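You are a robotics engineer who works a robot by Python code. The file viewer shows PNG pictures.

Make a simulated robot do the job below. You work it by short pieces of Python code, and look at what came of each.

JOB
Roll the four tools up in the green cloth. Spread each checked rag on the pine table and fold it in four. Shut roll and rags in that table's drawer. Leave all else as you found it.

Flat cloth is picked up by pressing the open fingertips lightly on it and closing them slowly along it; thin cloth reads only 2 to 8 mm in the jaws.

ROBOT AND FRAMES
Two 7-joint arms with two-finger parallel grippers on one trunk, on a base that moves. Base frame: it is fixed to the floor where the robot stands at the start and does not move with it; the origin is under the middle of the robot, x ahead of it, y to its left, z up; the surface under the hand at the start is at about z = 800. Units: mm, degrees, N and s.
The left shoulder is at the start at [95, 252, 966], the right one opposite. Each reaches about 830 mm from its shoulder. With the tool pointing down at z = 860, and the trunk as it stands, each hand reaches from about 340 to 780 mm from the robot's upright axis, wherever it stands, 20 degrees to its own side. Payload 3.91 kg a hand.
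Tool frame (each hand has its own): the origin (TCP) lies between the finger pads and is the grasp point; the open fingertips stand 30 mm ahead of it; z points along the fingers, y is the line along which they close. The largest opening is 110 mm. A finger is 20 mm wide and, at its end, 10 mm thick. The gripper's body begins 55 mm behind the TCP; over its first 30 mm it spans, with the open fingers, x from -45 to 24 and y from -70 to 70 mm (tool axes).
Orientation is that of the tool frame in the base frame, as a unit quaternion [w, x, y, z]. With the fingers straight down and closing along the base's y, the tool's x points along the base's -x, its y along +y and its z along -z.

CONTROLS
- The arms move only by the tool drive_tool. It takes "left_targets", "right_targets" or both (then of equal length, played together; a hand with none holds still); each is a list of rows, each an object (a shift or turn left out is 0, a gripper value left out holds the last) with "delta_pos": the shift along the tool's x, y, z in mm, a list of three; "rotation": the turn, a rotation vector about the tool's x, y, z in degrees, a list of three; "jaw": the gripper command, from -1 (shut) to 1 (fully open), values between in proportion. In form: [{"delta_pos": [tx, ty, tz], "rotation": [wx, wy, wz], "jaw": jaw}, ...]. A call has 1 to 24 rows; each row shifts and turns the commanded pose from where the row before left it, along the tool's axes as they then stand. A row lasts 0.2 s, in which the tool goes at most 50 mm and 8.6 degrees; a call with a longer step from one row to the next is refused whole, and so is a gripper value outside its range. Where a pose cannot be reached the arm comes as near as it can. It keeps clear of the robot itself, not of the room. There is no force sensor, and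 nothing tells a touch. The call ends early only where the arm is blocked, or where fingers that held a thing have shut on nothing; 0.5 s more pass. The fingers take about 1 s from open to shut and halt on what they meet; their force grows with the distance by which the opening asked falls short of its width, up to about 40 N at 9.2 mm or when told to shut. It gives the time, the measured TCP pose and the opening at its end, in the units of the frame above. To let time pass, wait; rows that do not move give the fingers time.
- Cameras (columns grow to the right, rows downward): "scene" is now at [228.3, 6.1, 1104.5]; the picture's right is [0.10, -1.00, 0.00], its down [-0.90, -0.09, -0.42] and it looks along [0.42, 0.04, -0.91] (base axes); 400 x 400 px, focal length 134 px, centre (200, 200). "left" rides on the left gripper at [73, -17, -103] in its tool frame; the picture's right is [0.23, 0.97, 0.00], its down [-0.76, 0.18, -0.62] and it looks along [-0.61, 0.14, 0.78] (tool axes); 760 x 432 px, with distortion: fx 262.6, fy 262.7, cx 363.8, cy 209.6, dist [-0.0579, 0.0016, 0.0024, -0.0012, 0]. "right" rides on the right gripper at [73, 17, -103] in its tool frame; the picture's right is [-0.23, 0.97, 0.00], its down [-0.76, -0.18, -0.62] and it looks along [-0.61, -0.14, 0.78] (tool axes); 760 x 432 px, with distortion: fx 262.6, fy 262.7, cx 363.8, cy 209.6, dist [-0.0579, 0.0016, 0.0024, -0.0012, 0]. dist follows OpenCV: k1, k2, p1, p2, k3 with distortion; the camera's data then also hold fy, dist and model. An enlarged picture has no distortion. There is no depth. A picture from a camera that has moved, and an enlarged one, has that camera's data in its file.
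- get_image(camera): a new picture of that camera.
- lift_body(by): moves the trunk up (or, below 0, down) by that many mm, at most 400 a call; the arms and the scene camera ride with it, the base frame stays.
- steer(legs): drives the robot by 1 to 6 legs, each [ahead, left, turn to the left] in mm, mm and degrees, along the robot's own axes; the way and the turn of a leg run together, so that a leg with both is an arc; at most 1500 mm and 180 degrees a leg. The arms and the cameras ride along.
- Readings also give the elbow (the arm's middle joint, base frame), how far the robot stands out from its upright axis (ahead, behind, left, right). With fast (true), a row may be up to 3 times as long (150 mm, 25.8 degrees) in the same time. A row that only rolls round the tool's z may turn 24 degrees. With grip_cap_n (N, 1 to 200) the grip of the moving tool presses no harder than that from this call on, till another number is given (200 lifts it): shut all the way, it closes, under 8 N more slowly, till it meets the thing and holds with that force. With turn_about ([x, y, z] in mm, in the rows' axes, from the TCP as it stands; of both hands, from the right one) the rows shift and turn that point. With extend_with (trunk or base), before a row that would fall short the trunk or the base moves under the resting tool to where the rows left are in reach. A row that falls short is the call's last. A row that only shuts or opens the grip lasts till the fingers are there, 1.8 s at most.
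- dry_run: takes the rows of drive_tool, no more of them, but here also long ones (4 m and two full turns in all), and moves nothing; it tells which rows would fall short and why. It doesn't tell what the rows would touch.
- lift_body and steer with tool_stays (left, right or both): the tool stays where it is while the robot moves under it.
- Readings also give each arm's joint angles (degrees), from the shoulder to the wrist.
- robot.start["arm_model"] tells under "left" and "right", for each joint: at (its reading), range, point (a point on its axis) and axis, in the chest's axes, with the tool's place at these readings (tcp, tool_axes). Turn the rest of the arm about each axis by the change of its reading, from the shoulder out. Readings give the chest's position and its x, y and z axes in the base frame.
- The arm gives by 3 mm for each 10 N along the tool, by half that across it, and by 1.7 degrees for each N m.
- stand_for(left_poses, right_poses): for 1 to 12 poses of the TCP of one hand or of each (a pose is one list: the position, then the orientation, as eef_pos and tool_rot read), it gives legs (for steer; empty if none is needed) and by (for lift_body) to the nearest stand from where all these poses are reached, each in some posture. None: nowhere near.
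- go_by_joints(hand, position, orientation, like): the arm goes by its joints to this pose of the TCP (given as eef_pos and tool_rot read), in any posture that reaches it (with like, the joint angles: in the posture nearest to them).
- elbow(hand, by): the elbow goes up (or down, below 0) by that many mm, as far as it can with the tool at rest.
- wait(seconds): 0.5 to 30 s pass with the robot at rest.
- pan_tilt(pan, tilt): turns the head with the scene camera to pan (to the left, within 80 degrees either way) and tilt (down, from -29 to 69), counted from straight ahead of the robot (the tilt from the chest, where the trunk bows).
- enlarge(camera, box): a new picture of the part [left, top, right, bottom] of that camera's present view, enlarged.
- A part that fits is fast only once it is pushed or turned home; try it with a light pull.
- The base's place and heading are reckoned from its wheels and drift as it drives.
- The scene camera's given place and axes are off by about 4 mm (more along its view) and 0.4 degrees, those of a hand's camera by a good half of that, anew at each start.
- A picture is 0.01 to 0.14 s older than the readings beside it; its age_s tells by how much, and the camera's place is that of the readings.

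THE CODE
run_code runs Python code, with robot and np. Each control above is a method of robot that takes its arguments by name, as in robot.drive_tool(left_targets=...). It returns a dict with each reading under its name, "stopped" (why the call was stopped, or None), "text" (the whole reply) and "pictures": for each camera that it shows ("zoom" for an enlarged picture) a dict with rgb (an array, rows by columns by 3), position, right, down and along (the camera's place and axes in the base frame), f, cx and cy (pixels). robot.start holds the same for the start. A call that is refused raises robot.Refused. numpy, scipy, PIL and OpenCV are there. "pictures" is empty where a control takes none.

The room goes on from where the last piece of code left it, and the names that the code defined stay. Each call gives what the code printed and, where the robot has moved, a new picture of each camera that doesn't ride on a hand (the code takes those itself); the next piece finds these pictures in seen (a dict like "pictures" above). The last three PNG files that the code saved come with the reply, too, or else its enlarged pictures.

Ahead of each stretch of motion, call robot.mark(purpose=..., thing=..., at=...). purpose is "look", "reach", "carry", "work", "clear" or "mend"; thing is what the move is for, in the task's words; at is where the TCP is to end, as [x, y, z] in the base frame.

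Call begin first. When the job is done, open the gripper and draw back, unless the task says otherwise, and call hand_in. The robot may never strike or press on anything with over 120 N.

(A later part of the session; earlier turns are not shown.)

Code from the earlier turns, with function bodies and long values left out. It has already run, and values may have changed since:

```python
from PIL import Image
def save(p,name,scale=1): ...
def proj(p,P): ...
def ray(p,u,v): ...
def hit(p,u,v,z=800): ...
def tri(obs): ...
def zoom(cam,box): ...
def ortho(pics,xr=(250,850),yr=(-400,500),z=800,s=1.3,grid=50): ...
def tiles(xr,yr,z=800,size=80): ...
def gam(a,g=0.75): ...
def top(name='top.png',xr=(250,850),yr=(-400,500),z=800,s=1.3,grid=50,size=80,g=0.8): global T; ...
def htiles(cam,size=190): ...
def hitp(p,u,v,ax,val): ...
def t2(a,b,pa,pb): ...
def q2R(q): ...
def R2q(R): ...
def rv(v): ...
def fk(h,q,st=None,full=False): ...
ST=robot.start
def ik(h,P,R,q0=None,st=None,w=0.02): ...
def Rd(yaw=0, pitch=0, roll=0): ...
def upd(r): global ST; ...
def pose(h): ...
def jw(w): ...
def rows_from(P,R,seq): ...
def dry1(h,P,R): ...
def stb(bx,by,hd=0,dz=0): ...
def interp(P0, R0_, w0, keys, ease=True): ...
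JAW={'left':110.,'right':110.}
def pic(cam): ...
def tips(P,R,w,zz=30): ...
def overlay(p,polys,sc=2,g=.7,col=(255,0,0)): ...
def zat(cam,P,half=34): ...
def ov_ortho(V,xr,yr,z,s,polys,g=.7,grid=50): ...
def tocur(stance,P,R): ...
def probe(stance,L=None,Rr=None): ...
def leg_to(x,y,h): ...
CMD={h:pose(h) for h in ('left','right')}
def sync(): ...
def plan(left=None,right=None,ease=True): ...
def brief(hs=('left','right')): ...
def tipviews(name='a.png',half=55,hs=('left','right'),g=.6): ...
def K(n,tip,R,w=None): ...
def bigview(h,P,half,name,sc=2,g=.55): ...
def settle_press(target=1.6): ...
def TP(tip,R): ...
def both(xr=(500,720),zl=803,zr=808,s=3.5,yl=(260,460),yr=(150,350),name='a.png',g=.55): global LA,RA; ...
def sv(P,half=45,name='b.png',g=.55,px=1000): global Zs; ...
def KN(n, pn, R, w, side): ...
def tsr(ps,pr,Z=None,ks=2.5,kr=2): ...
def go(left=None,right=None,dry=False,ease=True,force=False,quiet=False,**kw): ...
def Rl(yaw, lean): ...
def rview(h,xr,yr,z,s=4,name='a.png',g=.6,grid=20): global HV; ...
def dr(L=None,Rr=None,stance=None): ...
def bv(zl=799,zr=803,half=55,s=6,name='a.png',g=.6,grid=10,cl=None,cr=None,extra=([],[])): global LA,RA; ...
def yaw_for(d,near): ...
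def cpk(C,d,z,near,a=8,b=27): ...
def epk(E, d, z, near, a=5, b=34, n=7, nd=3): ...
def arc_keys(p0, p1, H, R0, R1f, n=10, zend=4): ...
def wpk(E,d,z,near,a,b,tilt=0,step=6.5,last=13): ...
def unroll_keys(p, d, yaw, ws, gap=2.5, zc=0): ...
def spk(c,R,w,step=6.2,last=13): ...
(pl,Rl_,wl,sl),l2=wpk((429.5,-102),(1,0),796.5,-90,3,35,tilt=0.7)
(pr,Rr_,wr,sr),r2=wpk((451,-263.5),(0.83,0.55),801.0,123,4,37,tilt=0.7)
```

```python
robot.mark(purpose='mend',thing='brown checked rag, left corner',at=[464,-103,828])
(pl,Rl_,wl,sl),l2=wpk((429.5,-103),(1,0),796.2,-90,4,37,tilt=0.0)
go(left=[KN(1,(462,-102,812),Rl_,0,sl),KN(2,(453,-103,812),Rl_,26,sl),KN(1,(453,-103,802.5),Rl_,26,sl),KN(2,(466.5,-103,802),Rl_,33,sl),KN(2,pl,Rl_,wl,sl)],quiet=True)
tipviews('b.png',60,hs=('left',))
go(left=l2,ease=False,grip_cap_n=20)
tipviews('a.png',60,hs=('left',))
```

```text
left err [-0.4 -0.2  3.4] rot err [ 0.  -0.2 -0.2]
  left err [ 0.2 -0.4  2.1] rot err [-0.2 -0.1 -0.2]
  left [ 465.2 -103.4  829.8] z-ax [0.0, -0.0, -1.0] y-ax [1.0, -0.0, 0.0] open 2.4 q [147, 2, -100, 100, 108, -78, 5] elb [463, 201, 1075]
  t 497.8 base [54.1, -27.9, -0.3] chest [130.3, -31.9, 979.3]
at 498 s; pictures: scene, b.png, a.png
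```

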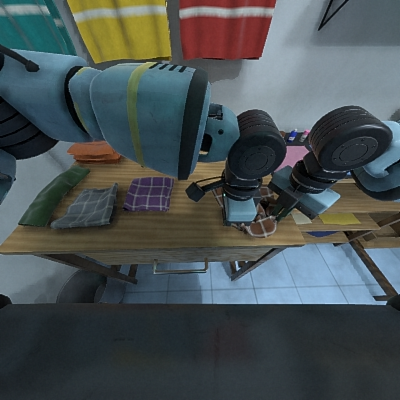

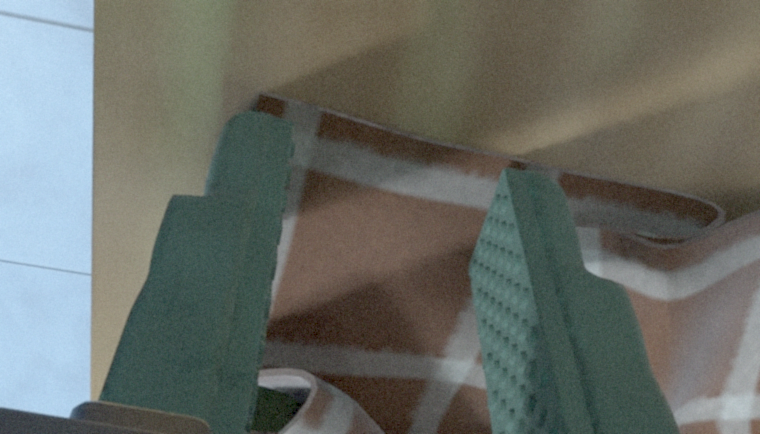

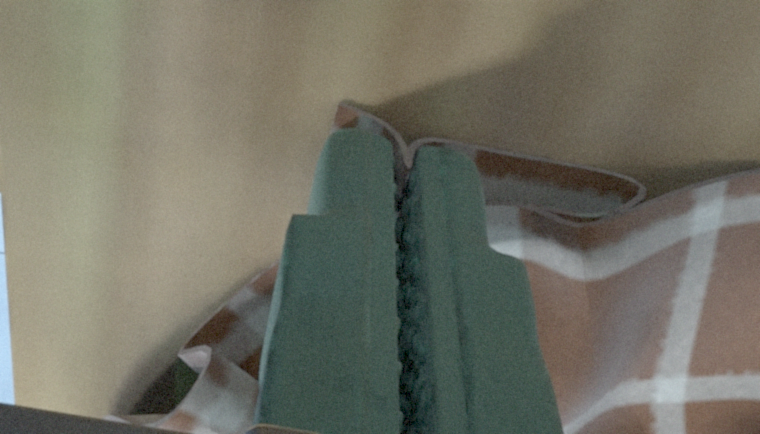

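```python
robot.mark(purpose='carry',thing='brown checked rag, lift to hang it open',at=[700,8,1100])
go(left=[K(3,(475,-88,870),Rd(-90)),K(5,(560,-30,1000),Rd(-90,12)),K(5,(705,8,1078),Rd(-90,22))],
   right=[K(3,(485,-250,876),Rd(118)),K(5,(565,-240,1004),Rd(100,12)),K(5,(705,-220,1082),Rd(90,22))])
z=zoom('scene',[130,20,330,220]); Image.fromarray(gam(z['rgb'],.7)).resize((1000,1000),Image.LANCZOS).save('a.png'); Zs=z
tipviews('b.png',130)
```

```text
left err [ 0.  -1.1 -0.5] rot err [-0.1  0.1 -0.1]
  right err [-0.5 -1.3 -0.1] rot err [-0.1 -0.1 -0. ]
  left [ 693.8    6.9 1105.3] z-ax [0.37, -0.0, -0.93] y-ax [0.93, -0.0, 0.37] open 2.4 q [161, 3, -91, 48, 99, -98, -44] elb [425, 206, 1152]
  right [ 693.3 -221.3 1109.7] z-ax [0.38, -0.0, -0.93] y-ax [-0.93, -0.0, -0.38] open 3.4 q [156, 24, -79, 64, 89, -105, -50] elb [423, -391, 1122]
  t 501.0 base [54.1, -27.9, -0.3] chest [130.8, -32.2, 979.8]
at 503 s; pictures: scene, a.png, b.png
```

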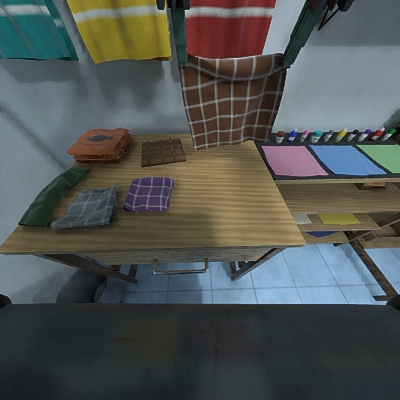

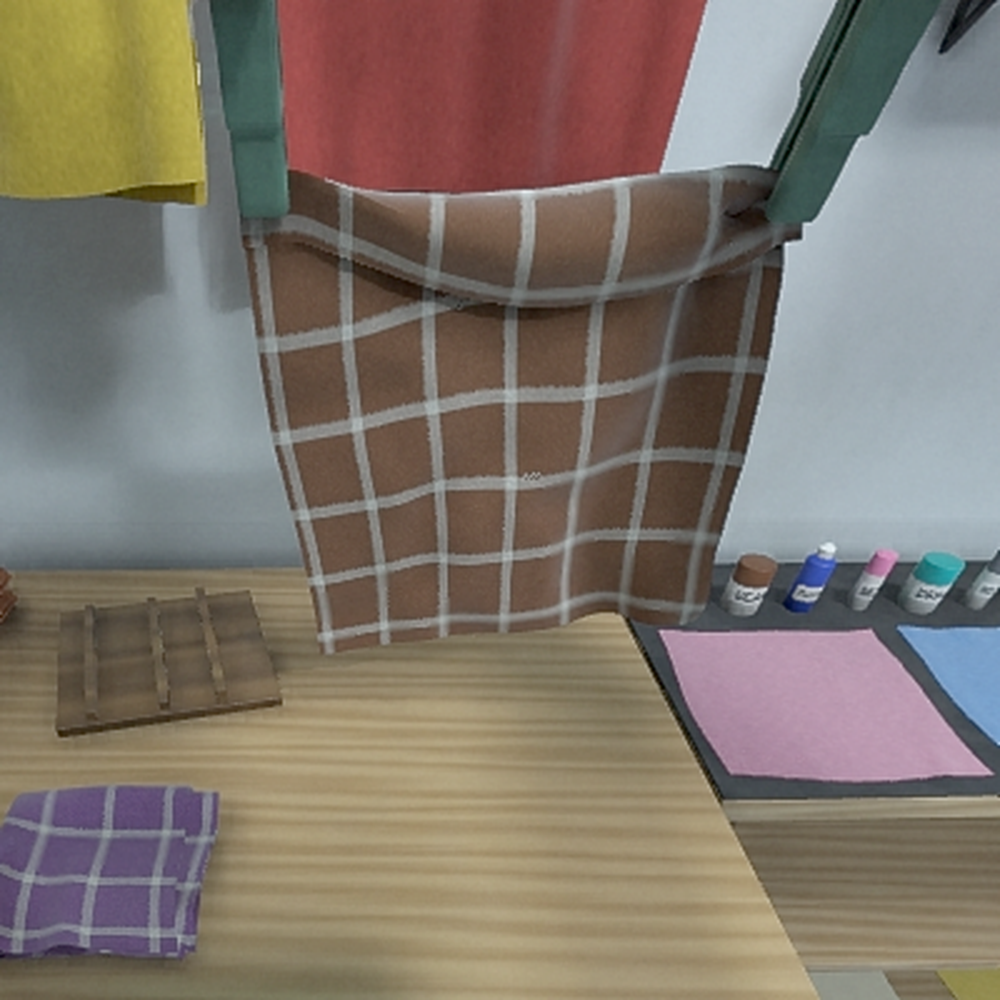

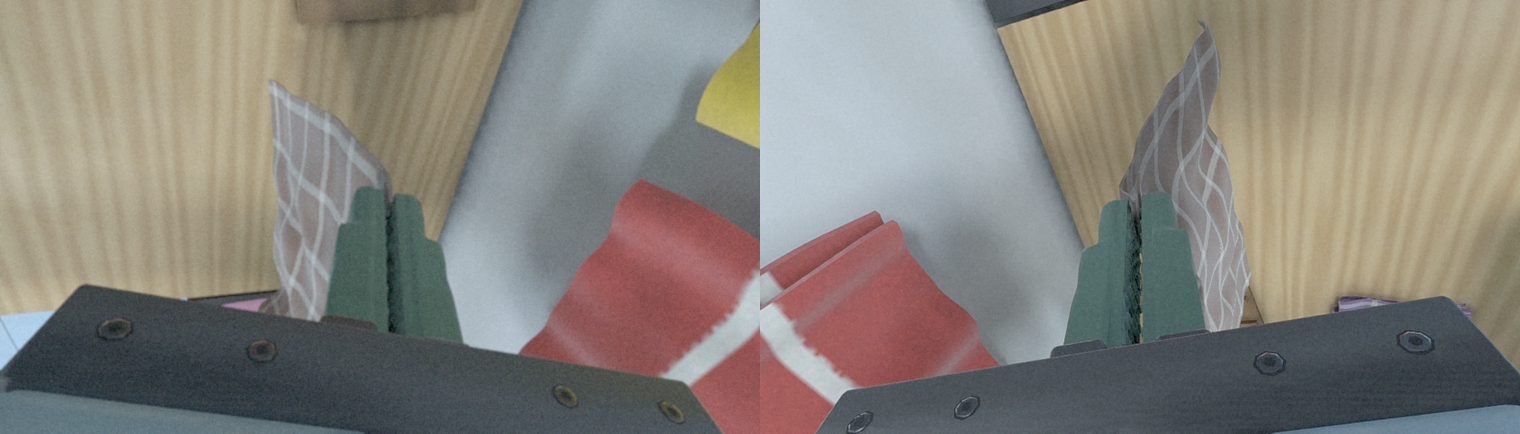

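```python
robot.mark(purpose='work',thing='brown checked rag, spread on the pine table',at=[468,10,829])
Lp=[(2,712,1032,20),(2,685,1003,20),(4,578,903,12),(2,518,858,4),(2,468,843,0)]
Rp=[(2,712,1011,20),(2,685,982,20),(4,585,890,12),(2,538,858,4),(2,495,846,0)]
go(left=[K(n,(x,11,z),Rd(-90,p)) for n,x,z,p in Lp],right=[K(n,(x,-222,z),Rd(90,p)) for n,x,z,p in Rp],ease=False,quiet=True)
go(left=[K(3,(471,11,798.3),Rd(-90))],right=[K(3,(499,-222,802.4),Rd(90))],quiet=True)
JAW['left']=3;JAW['right']=3.4
robot.mark(purpose='clear',thing='brown checked rag',at=[575,11,880])
go(left=[KN(6,(468,11,798.3),Rd(-90),38,(-1,0,0)),K(2,(452,11,835),Rd(-90),40),K(4,(580,11,852),Rd(-90),54)],
   right=[KN(6,(496,-222,802.4),Rd(90),62,(-1,0,0)),K(2,(470,-222,839),Rd(90),60),K(4,(583,-222,856),Rd(90),54)],quiet=True)
top('a.png',xr=(380,720),yr=(-300,80),z=802,s=2.8,grid=20,size=60,g=.7)
bv(half=145,s=2.5,grid=20,name='b.png',g=.7,cl=(560,-20),cr=(560,-190))
```

```text
left err [-0.2  0.2 -0.7] rot err [-0.2 -0.3  0.2]
  right err [-1.1  0.  -1.4] rot err [-0.  -0.3 -0.1]
  left err [-0.9 -1.   1.2] rot err [-0.2 -0.4  0. ]
  right err [-0.5 -0.1  2.2] rot err [ 0.2 -0.3 -0.1]
  left err [-0.4  0.4  0.3] rot err [-0.1  0.1 -0.4]
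  right err [ 0.1 -0.7  0.2] rot err [0.  0.2 0.2]
at 510 s; pictures: scene, a.png, b.png
```

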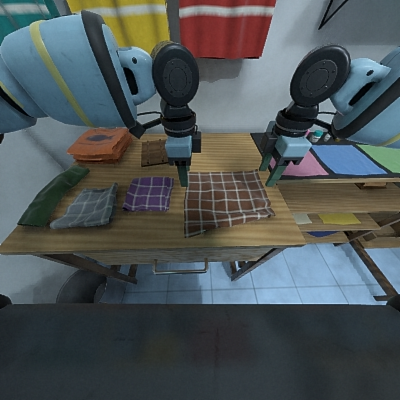

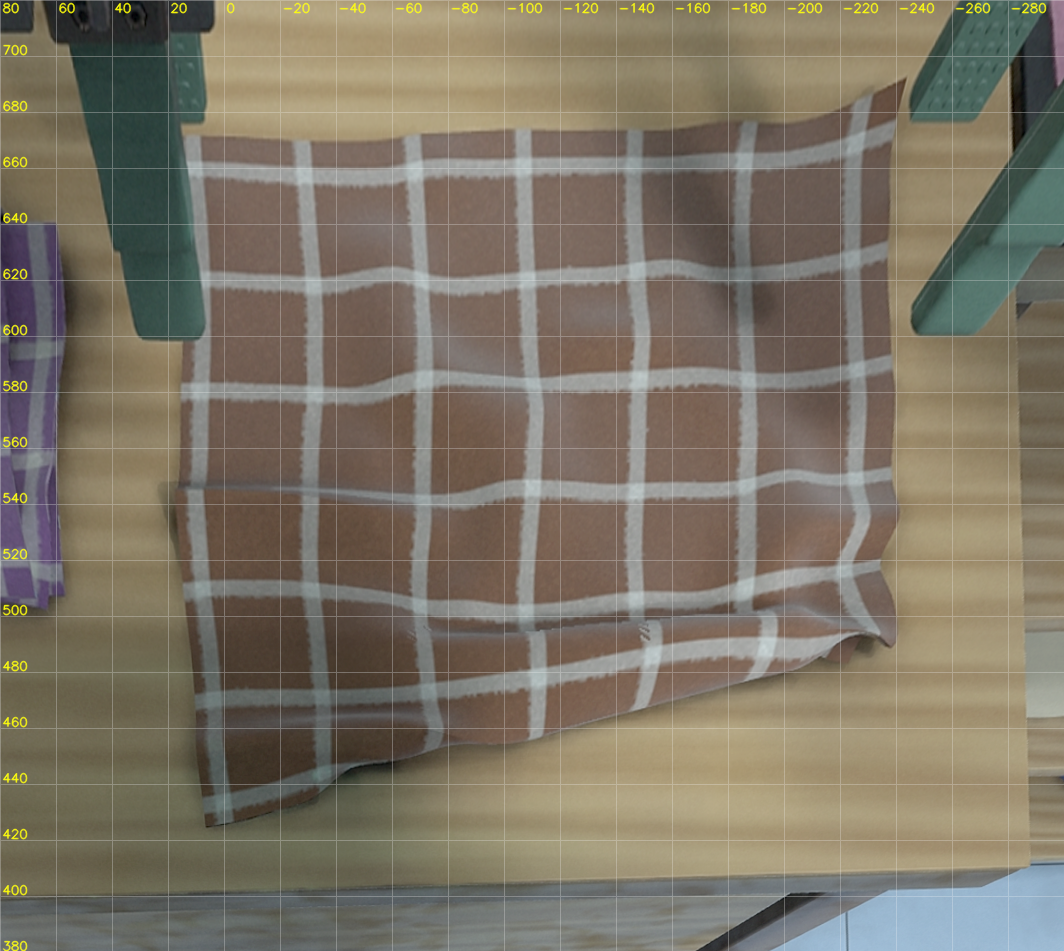

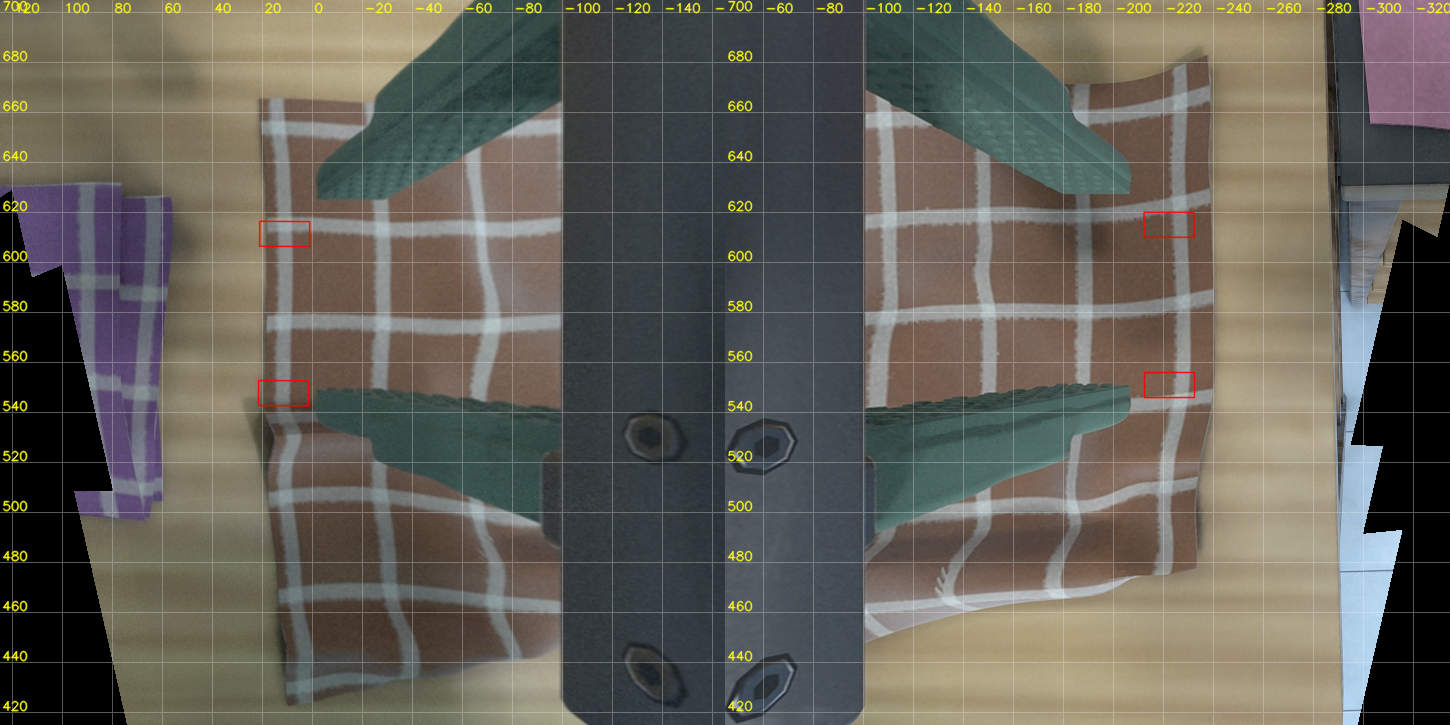

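```python
robot.mark(purpose='mend',thing='brown checked rag, corner curled under',at=[484,-212,836])
go(right=[K(4,(484,-212,842),Rd(98),50)],quiet=True)
rview('right',(430,560),(-270,-110),804,s=6,name='b.png',g=.7)
sv((480,-190,810),24,'a.png',g=.7,px=900)
```

```text
right err [-0.5 -0.1 -0.7] rot err [-0.2 -0.2 -0.1]
at 511 s; pictures: scene, b.png, a.png
```

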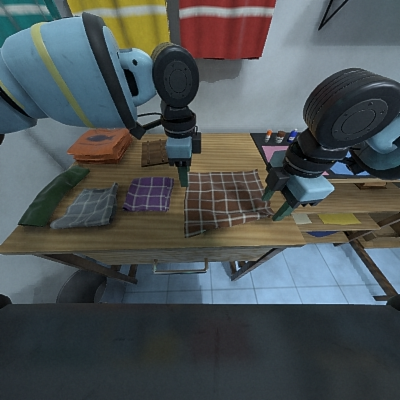

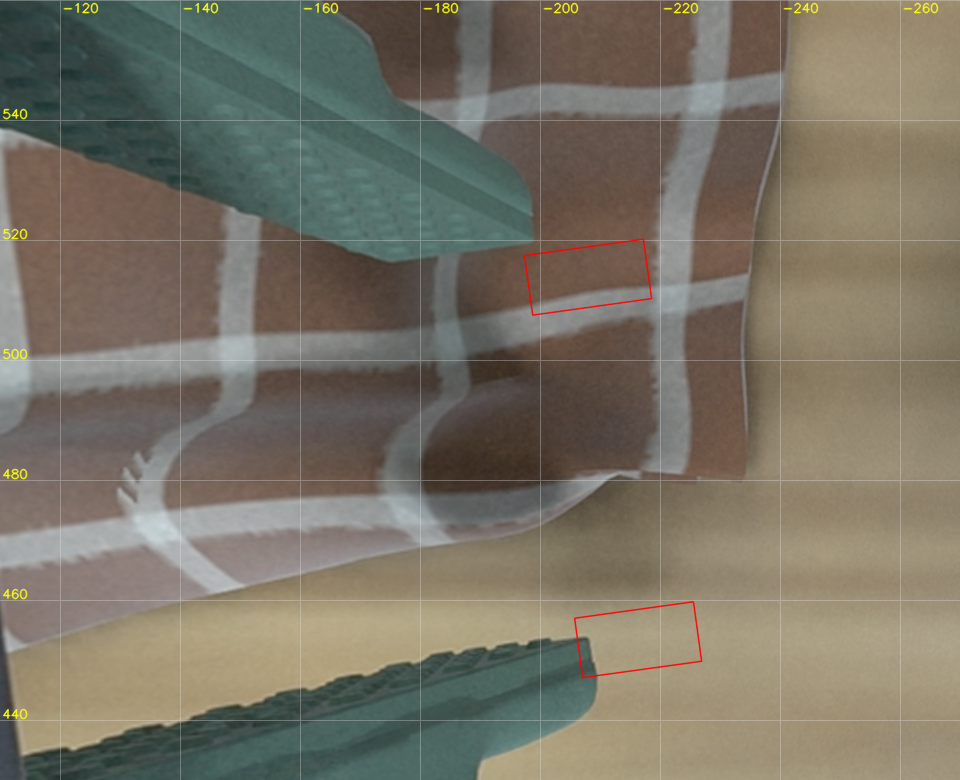

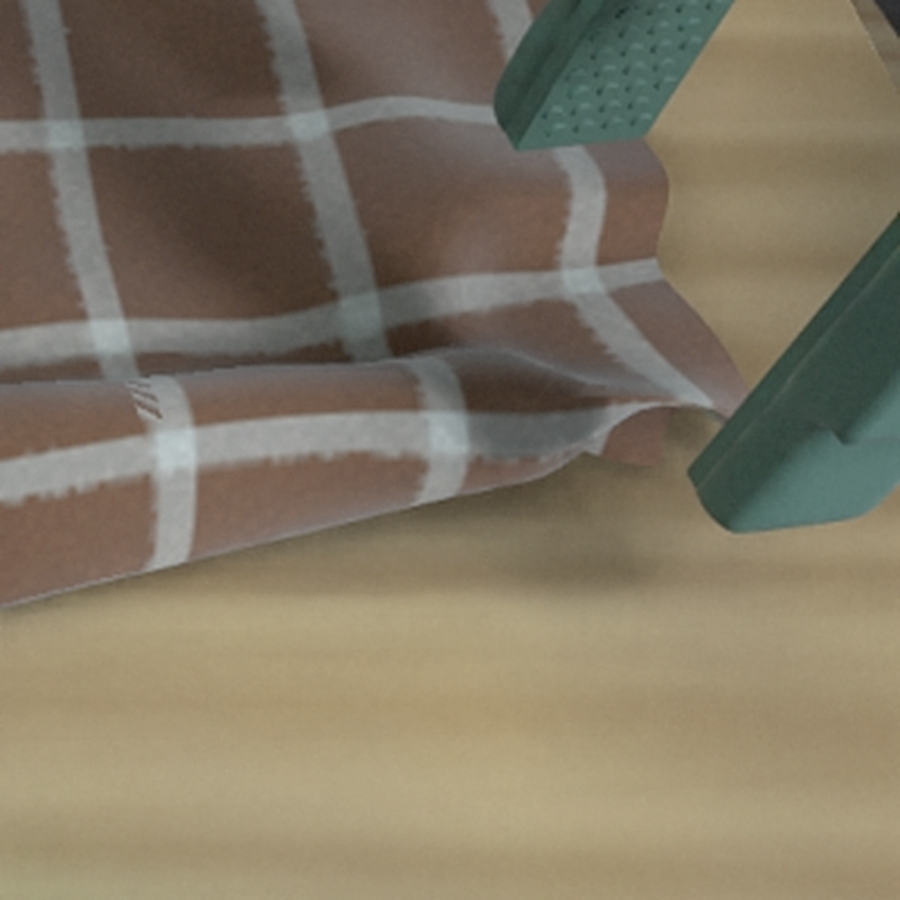

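```python
Rb=Rd(96)
c=(484,-221,803.2)
go(right=[K(3,c,Rb,36)],quiet=True)
go(right=spk(c,Rb,36,step=7),ease=False,grip_cap_n=12,quiet=True)
print(ST['right_opening'])
if ST['right_opening']>1:
    go(right=[K(4,(490,-220,848),Rb)],quiet=True)
tipviews('b.png',90,hs=('right',))
sv((485,-190,825),30,'a.png',g=.7,px=900)
```

```text
right err [-0.3  0.1  0.9] rot err [-0.1 -0.2  0.1]
  right err [ 0.  -0.3 -0.2] rot err [ 0.3 -0.4 -0.2]
4.4
  right err [ 0.1 -0.9  0. ] rot err [ 0.2 -0.3 -0.1]
at 517 s; pictures: scene, b.png, a.png
```

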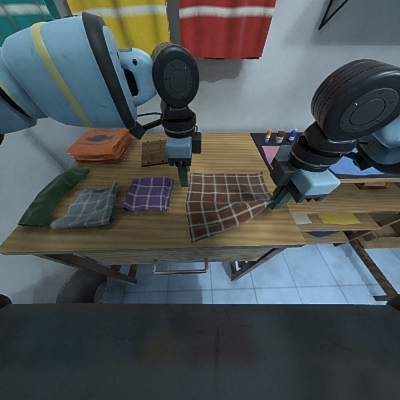

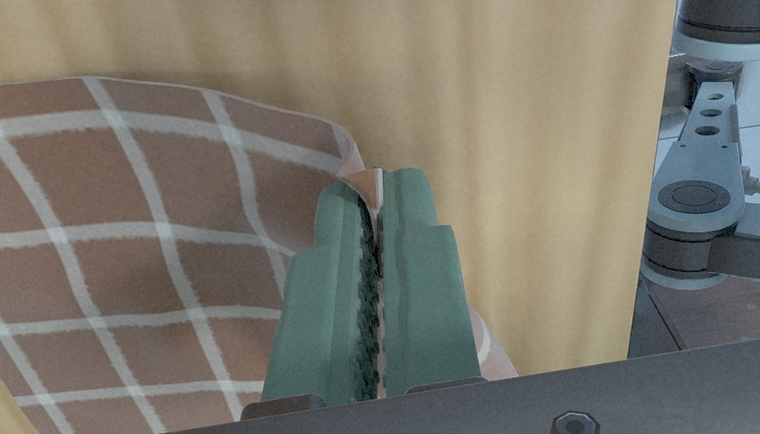

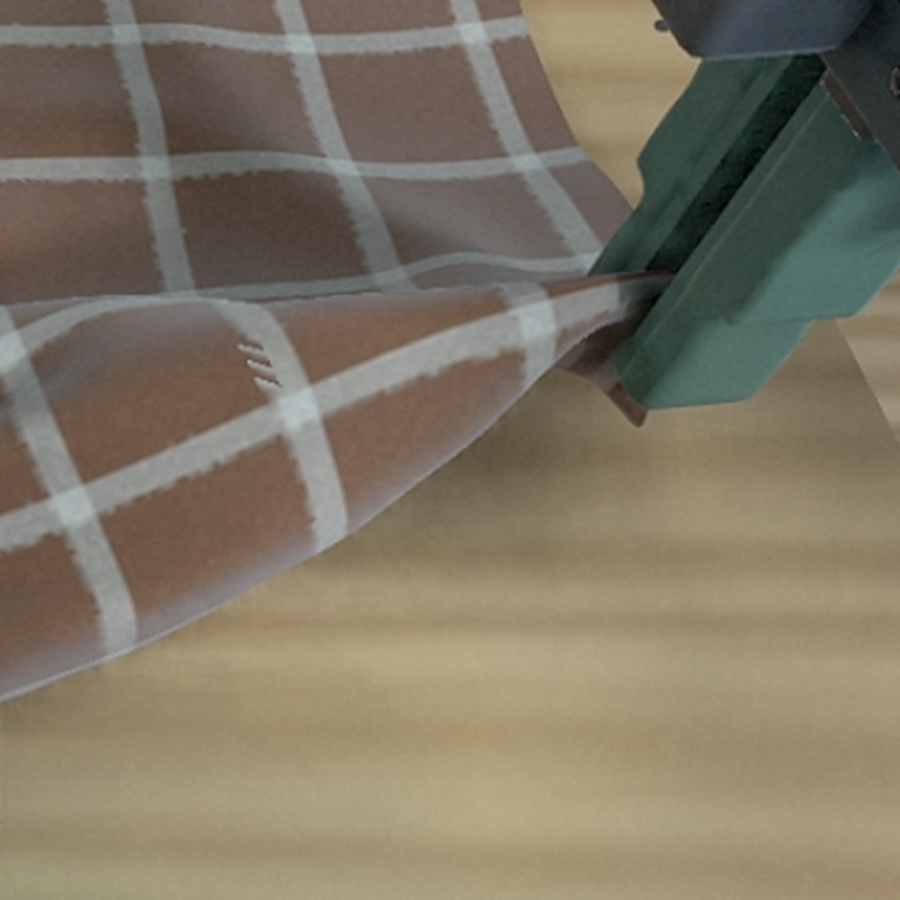

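```python
tipviews('b.png',32,hs=('right',),g=.6)
Image.open('b.png').resize((1368,778),Image.LANCZOS).save('b.png')
top('a.png',xr=(380,720),yr=(-300,80),z=802,s=2.8,grid=20,size=60,g=.7)
sv((490,-215,842),12,'c.png',g=.6,px=800)
```

```text
at 517 s; pictures: b.png, a.png, c.png
```

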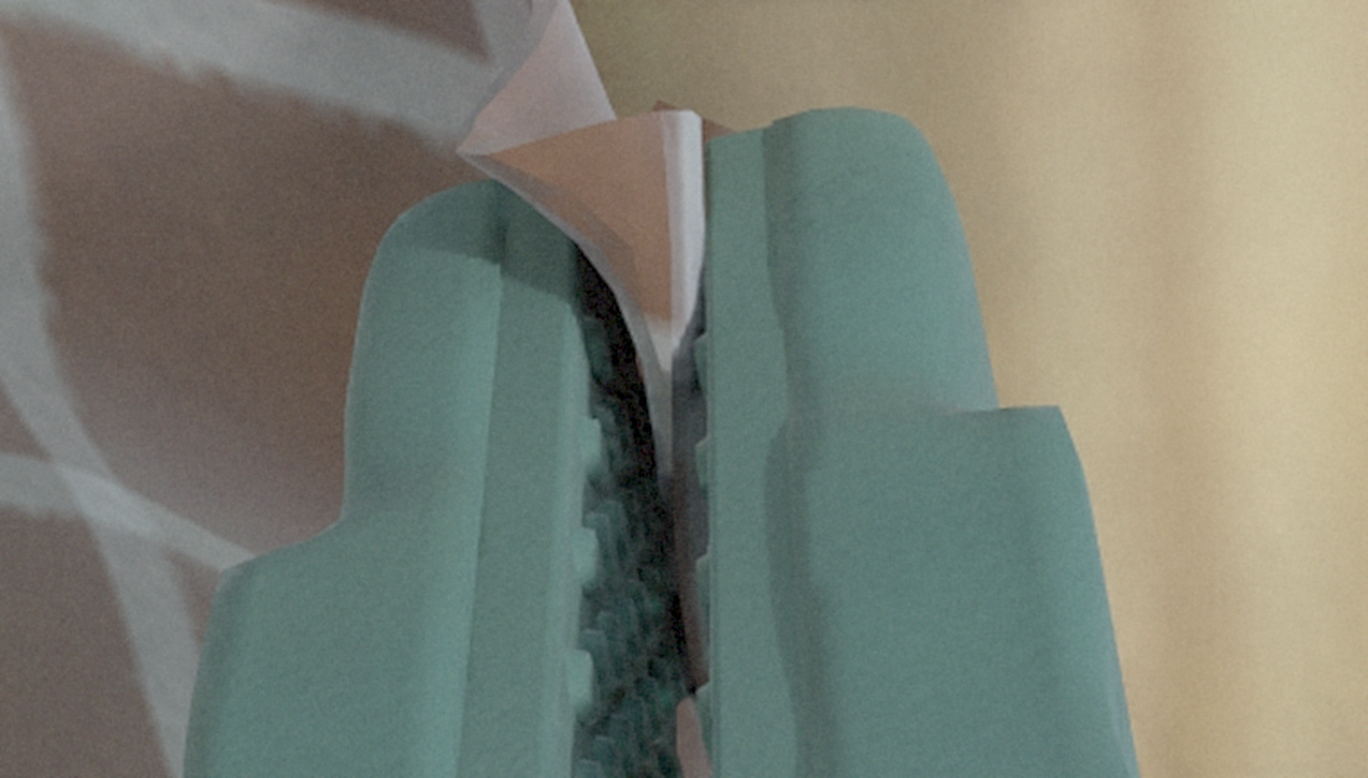

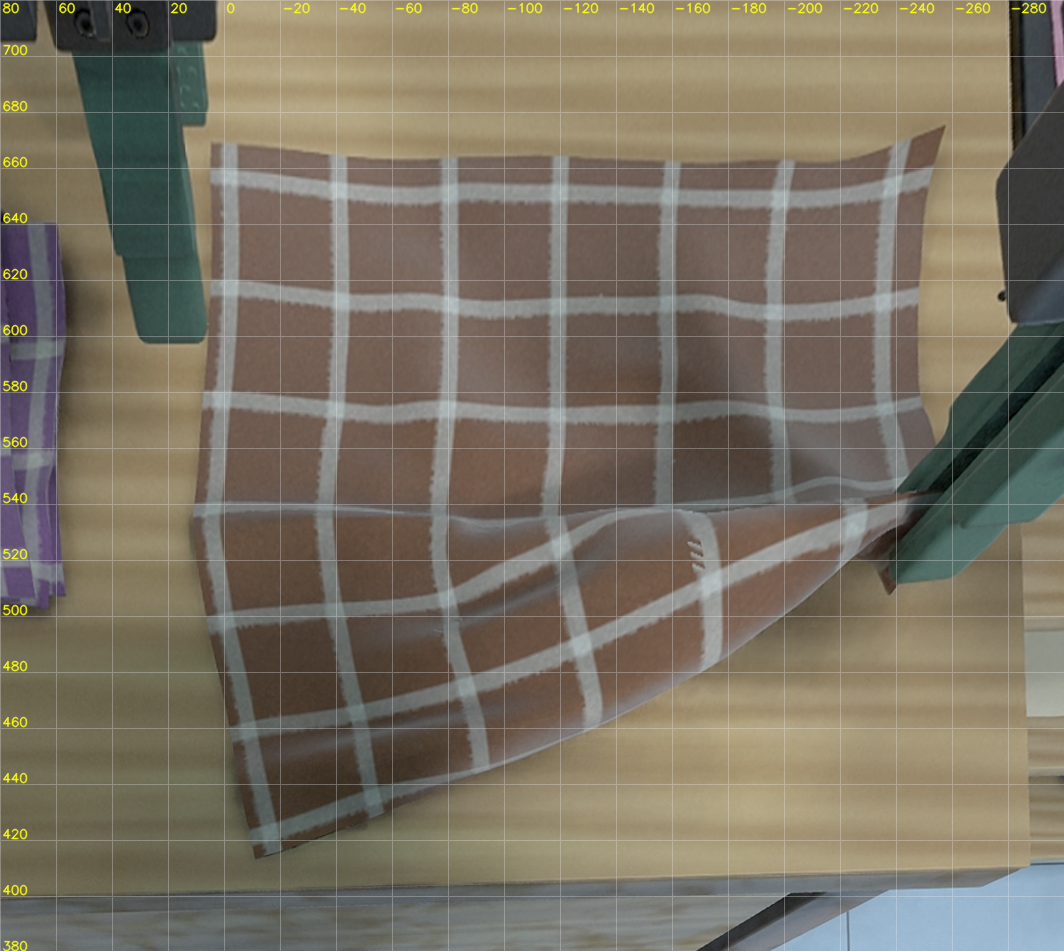

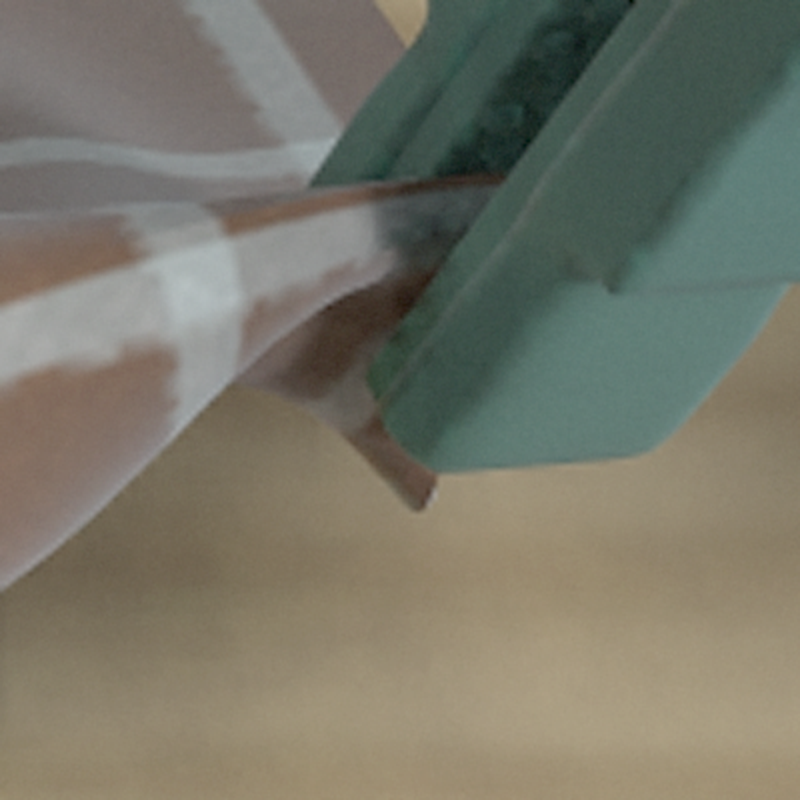

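```python
Rb=Rd(94)
go(right=[K(2,(484,-222,824),Rb),K(1,(489,-222,815),Rb),K(2,(500,-222,804.5),Rb),K(1,(503,-222,801.3),Rb)],ease=False,quiet=True)
tipviews('c.png',50,hs=('right',))
JAW['right']=4.4
go(right=[KN(1,(505,-222,801.2),Rb,12,(-1,0,0)),KN(7,(502,-223,801.2),Rb,66,(-1,0,0))],ease=False,quiet=True)
tipviews('b.png',110,hs=('right',))
top('a.png',xr=(380,720),yr=(-300,80),z=802,s=2.8,grid=20,size=60,g=.7)
```

```text
right err [-0.9  0.   3.6] rot err [ 0.2 -0.1  0.1]
  right err [1.7 0.2 3.1] rot err [ 0.2  0.1 -0.2]
at 520 s; pictures: scene, c.png, b.png, a.png
```

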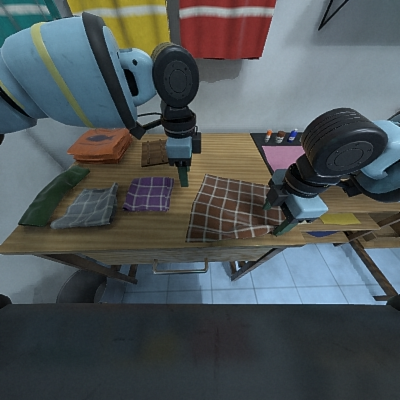

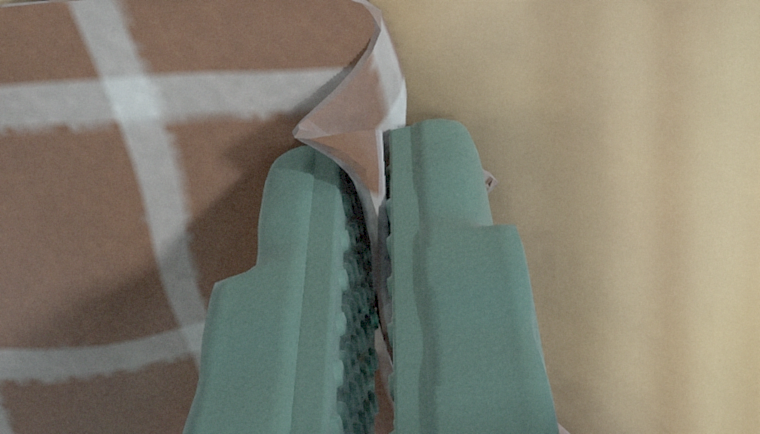

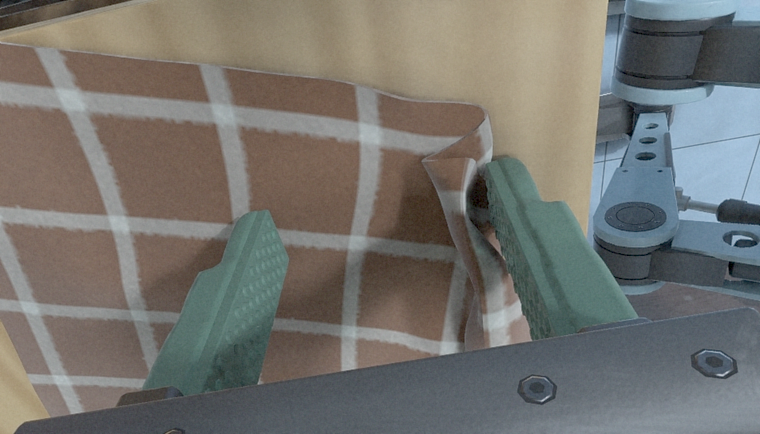

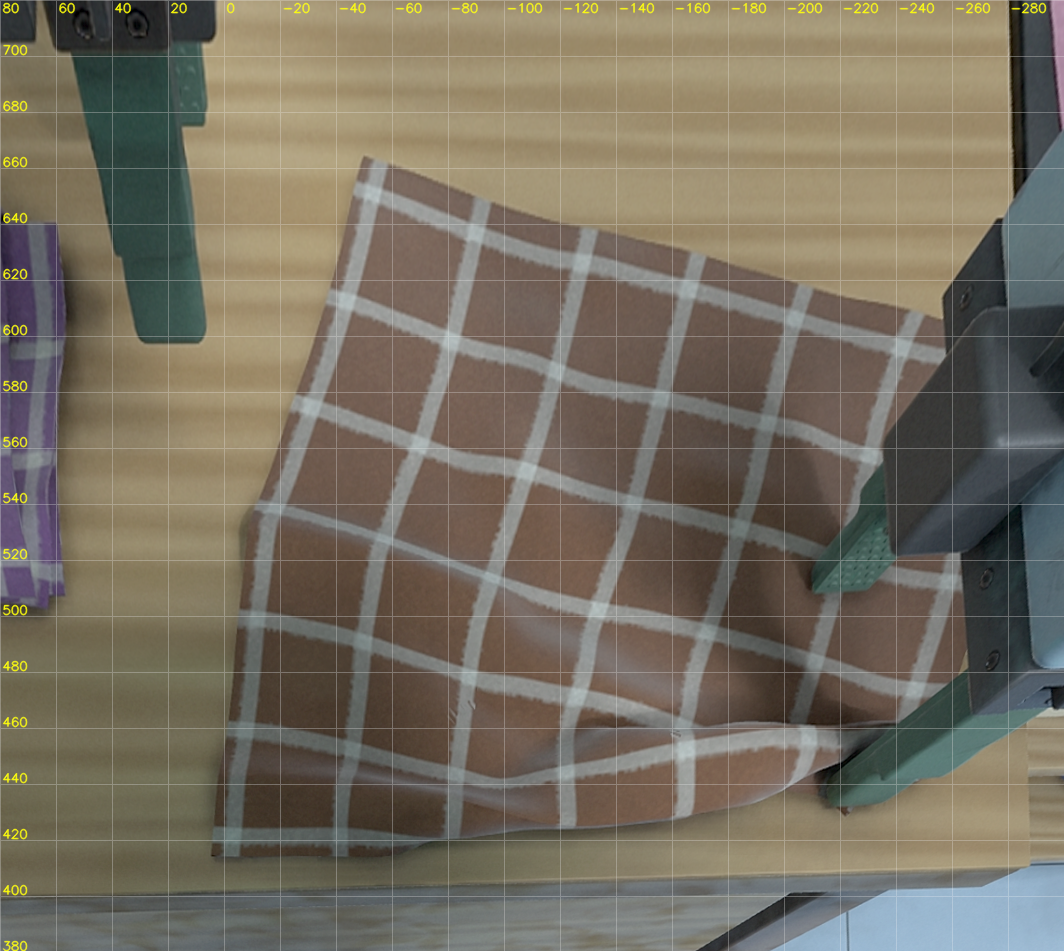

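```python
robot.mark(purpose='mend',thing='brown checked rag, turn it over by its far corners',at=[580,-262,836])
go(right=[K(2,(466,-223,850),Rb,66),K(5,(575,-255,850),Rd(76),36)],left=[K(2,(590,0,852),Rd(-92),50),K(5,(640,-52,840),Rd(-107),36)],quiet=True)
top('a.png',xr=(380,720),yr=(-340,40),z=802,s=2.8,grid=20,size=60,g=.7)
bv(half=60,s=6,grid=20,name='b.png',g=.7,cl=(635,-55),cr=(580,-270))
```

```text
left err [-1.1 -0.9 -0.2] rot err [ 0.1 -0.1 -0.2]
  right err [-0.2 -0.6 -0.6] rot err [-0.1 -0.1  0.1]
at 522 s; pictures: scene, a.png, b.png
```

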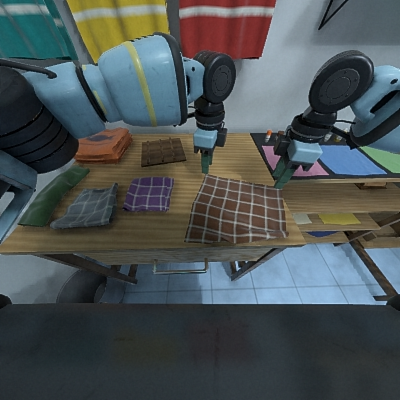

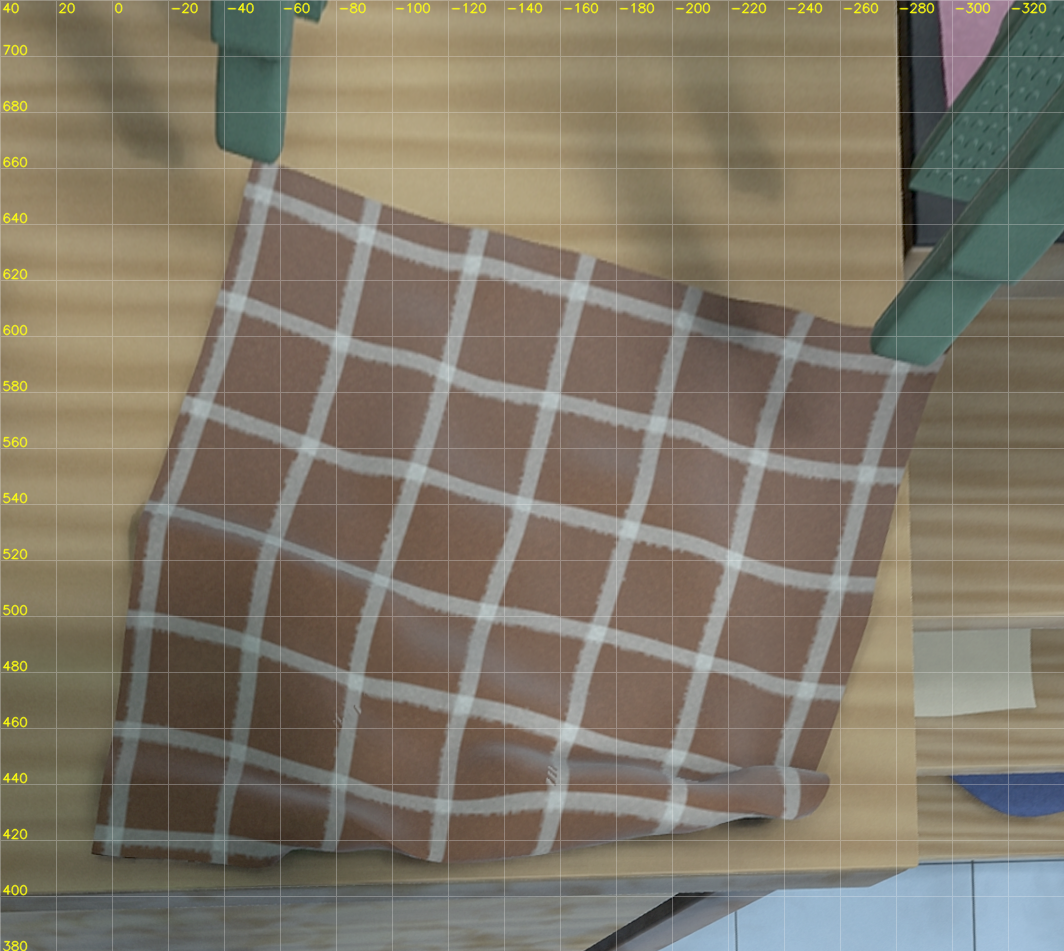

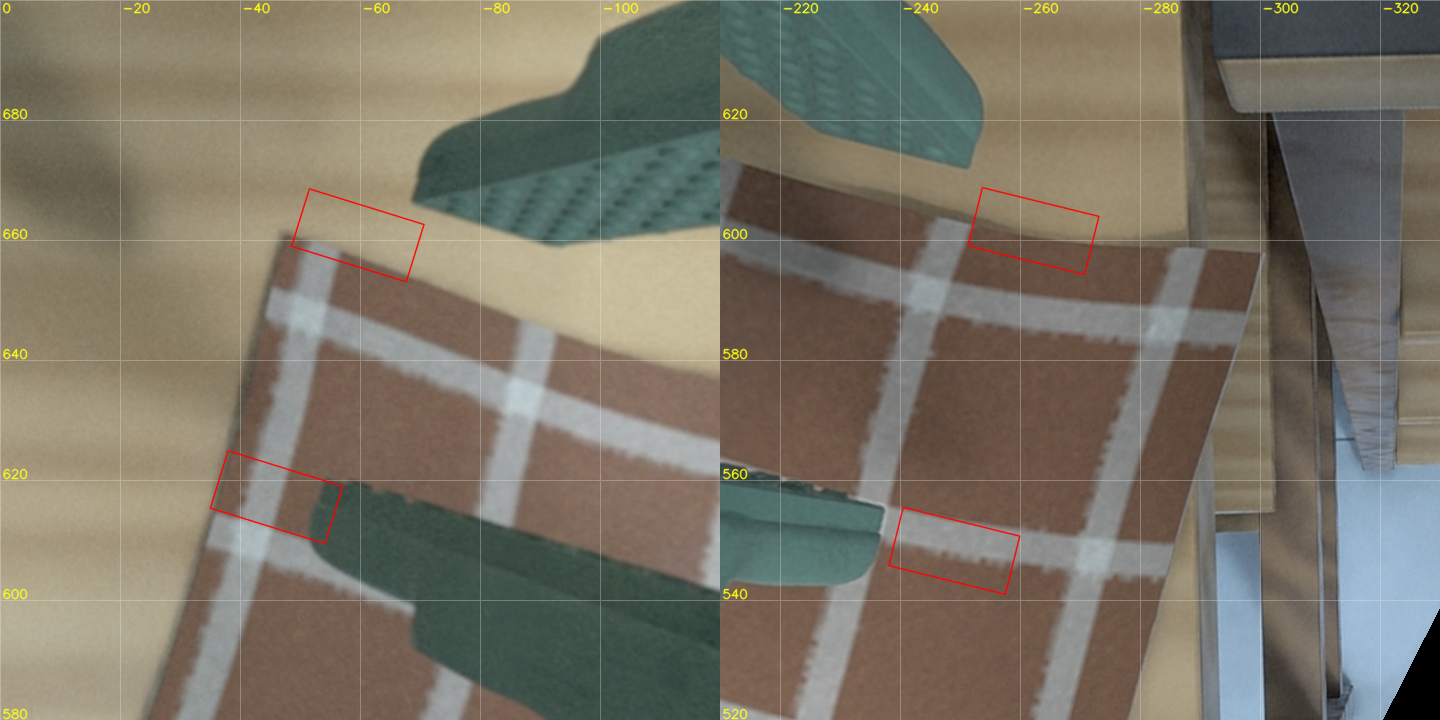

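```python
(pl,Rl_,wl,sl),l2=wpk((656.5,-58.5),(-0.95,0.31),796.3,-108,4,36,tilt=0.4)
(pr,Rr_,wr,sr),r2=wpk((599.5,-274),(-0.98,0.19),801.2,79,4,36,tilt=0.4)
go(left=[KN(3,pl,Rl_,wl,sl)],right=[KN(3,pr,Rr_,wr,sr)],quiet=True)
go(left=l2,right=r2,ease=False,grip_cap_n=12)
tipviews('a.png',60)
```

```text
left err [-0.4 -0.6  2.5] rot err [ 0.2  0.1 -0.2]
  right err [-0.9  0.3  2.7] rot err [ 0.2 -0.3  0.1]
  left err [-1.4 -1.2  1.2] rot err [-0.2 -0.1  0.1]
  right err [0.3 0.3 1.4] rot err [ 0.3 -0.2  0.1]
  left [622.1 -48.9 829. ] z-ax [0.01, -0.01, -1.0] y-ax [0.95, -0.31, 0.01] open 0.0 q [139, 6, -98, 74, 102, -87, -41] elb [475, 224, 1028]
  right [ 565.7 -267.1  834.1] z-ax [0.01, 0.0, -1.0] y-ax [-0.98, 0.19, -0.01] open 2.0 q [134, 49, -88, 109, 96, -95, -19] elb [385, -517, 993]
  t 526.0 base [54.1, -27.9, -0.3] chest [130.8, -31.7, 978.1]
at 526 s; pictures: scene, a.png
```

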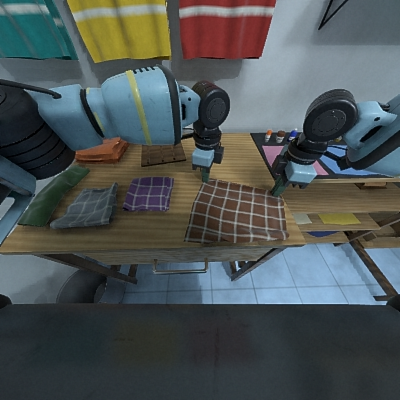

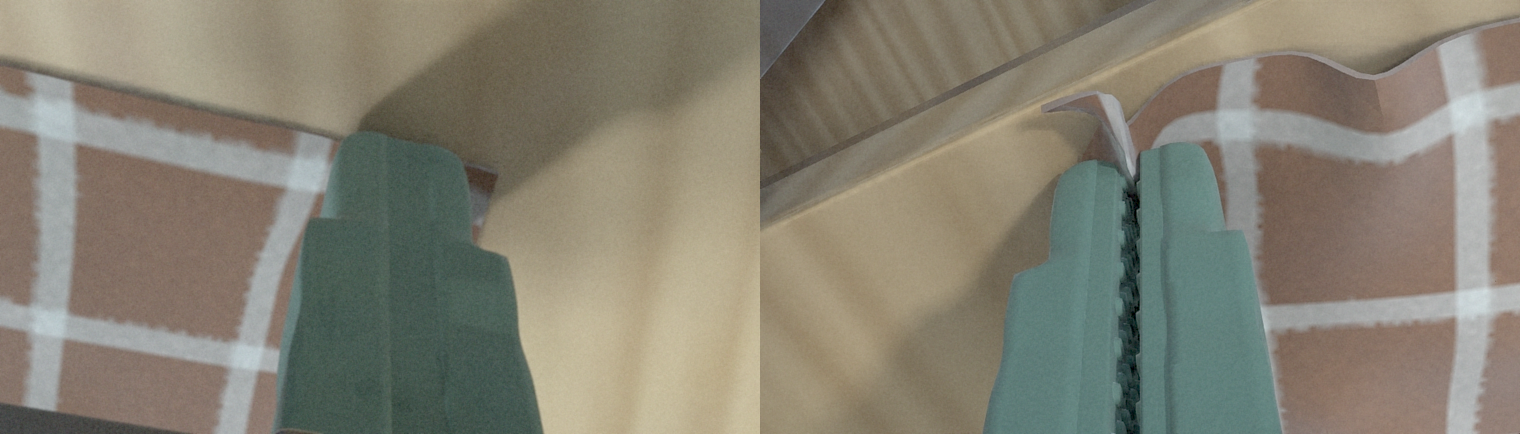

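```python
go(left=[K(1,(622,-49,810),Rd(-108),0),K(3,(622,-50,826),Rd(-108),44)],quiet=True)
rview('left',(570,690),(-110,10),799,s=6,name='a.png',g=.7)
```

```text
left err [-1.3 -0.3 -0.2] rot err [ 0.1 -0.1  0. ]
at 527 s; pictures: scene, a.png
```

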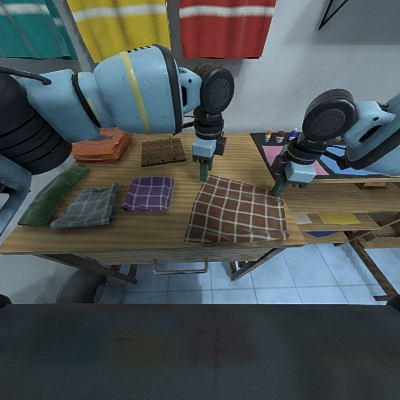

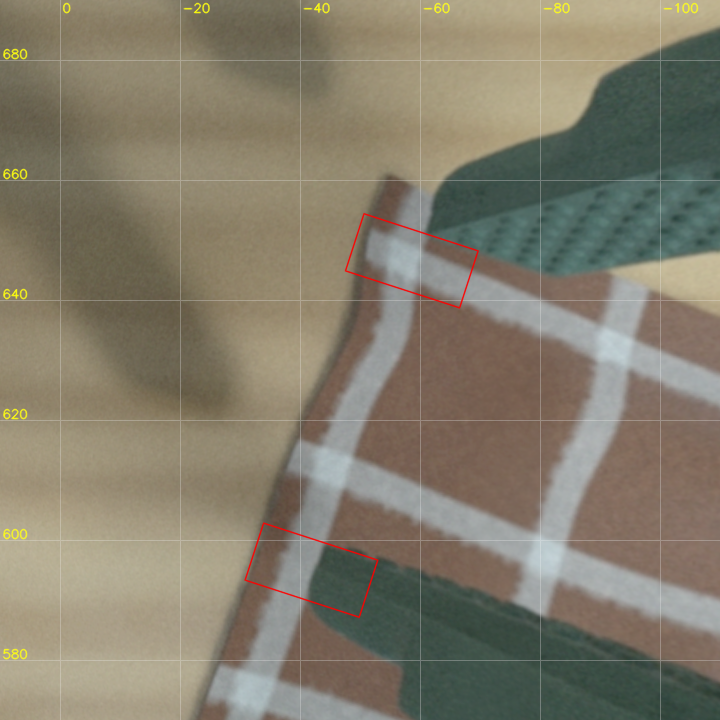

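```python
(pl,Rl_,wl,sl),l2=wpk((654.5,-67),(-0.92,0.39),796.2,-112,7,45,tilt=0.0)
go(left=[KN(3,pl,Rl_,wl,sl)],quiet=True)
go(left=l2,ease=False,grip_cap_n=12)
tipviews('a.png',60)
```

```text
left err [-1.3 -0.6  2.5] rot err [ 0.2 -0.  -0.3]
  left err [-0.8 -0.7  1.2] rot err [-0.3 -0.  -0.1]
  left [613.6 -50.7 828.9] z-ax [0.0, -0.0, -1.0] y-ax [0.92, -0.39, 0.0] open 13.9 q [139, 6, -97, 76, 102, -87, -44] elb [476, 226, 1026]
  t 529.7 base [54.1, -27.9, -0.3] chest [130.7, -31.7, 978.3]
at 530 s; pictures: scene, a.png
```

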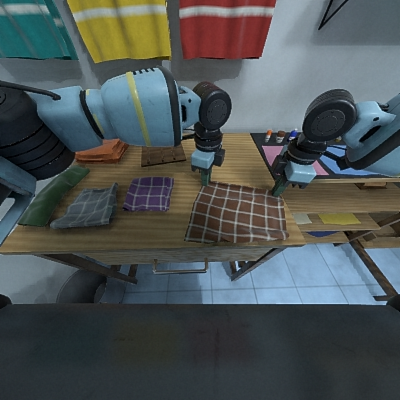

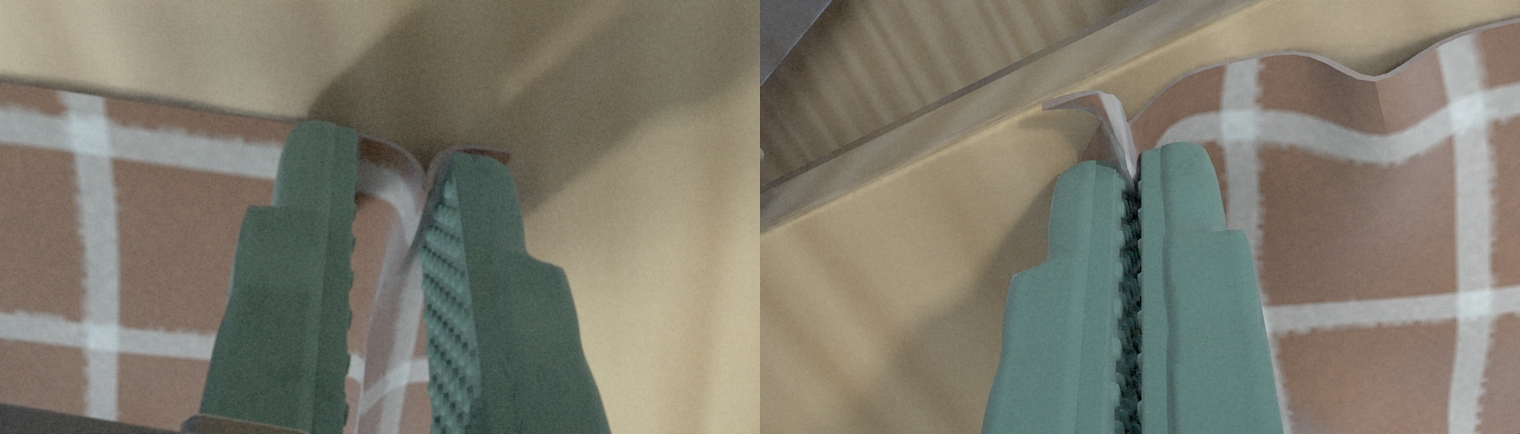

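```python
P,R=CMD['left']
go(left=[(2,P+[0,0,1.3],R,0)],grip_cap_n=18)
tipviews('a.png',60,hs=('left',))
```

```text
left err [-1.  -1.   0.2] rot err [-0.3 -0.  -0.3]
  left [613.4 -51.  829.2] z-ax [0.0, -0.0, -1.0] y-ax [0.92, -0.39, 0.0] open 2.4 q [139, 6, -97, 76, 102, -87, -44] elb [476, 226, 1026]
  t 530.4 base [54.1, -27.9, -0.3] chest [130.7, -31.8, 978.3]
at 530 s; pictures: scene, a.png
```

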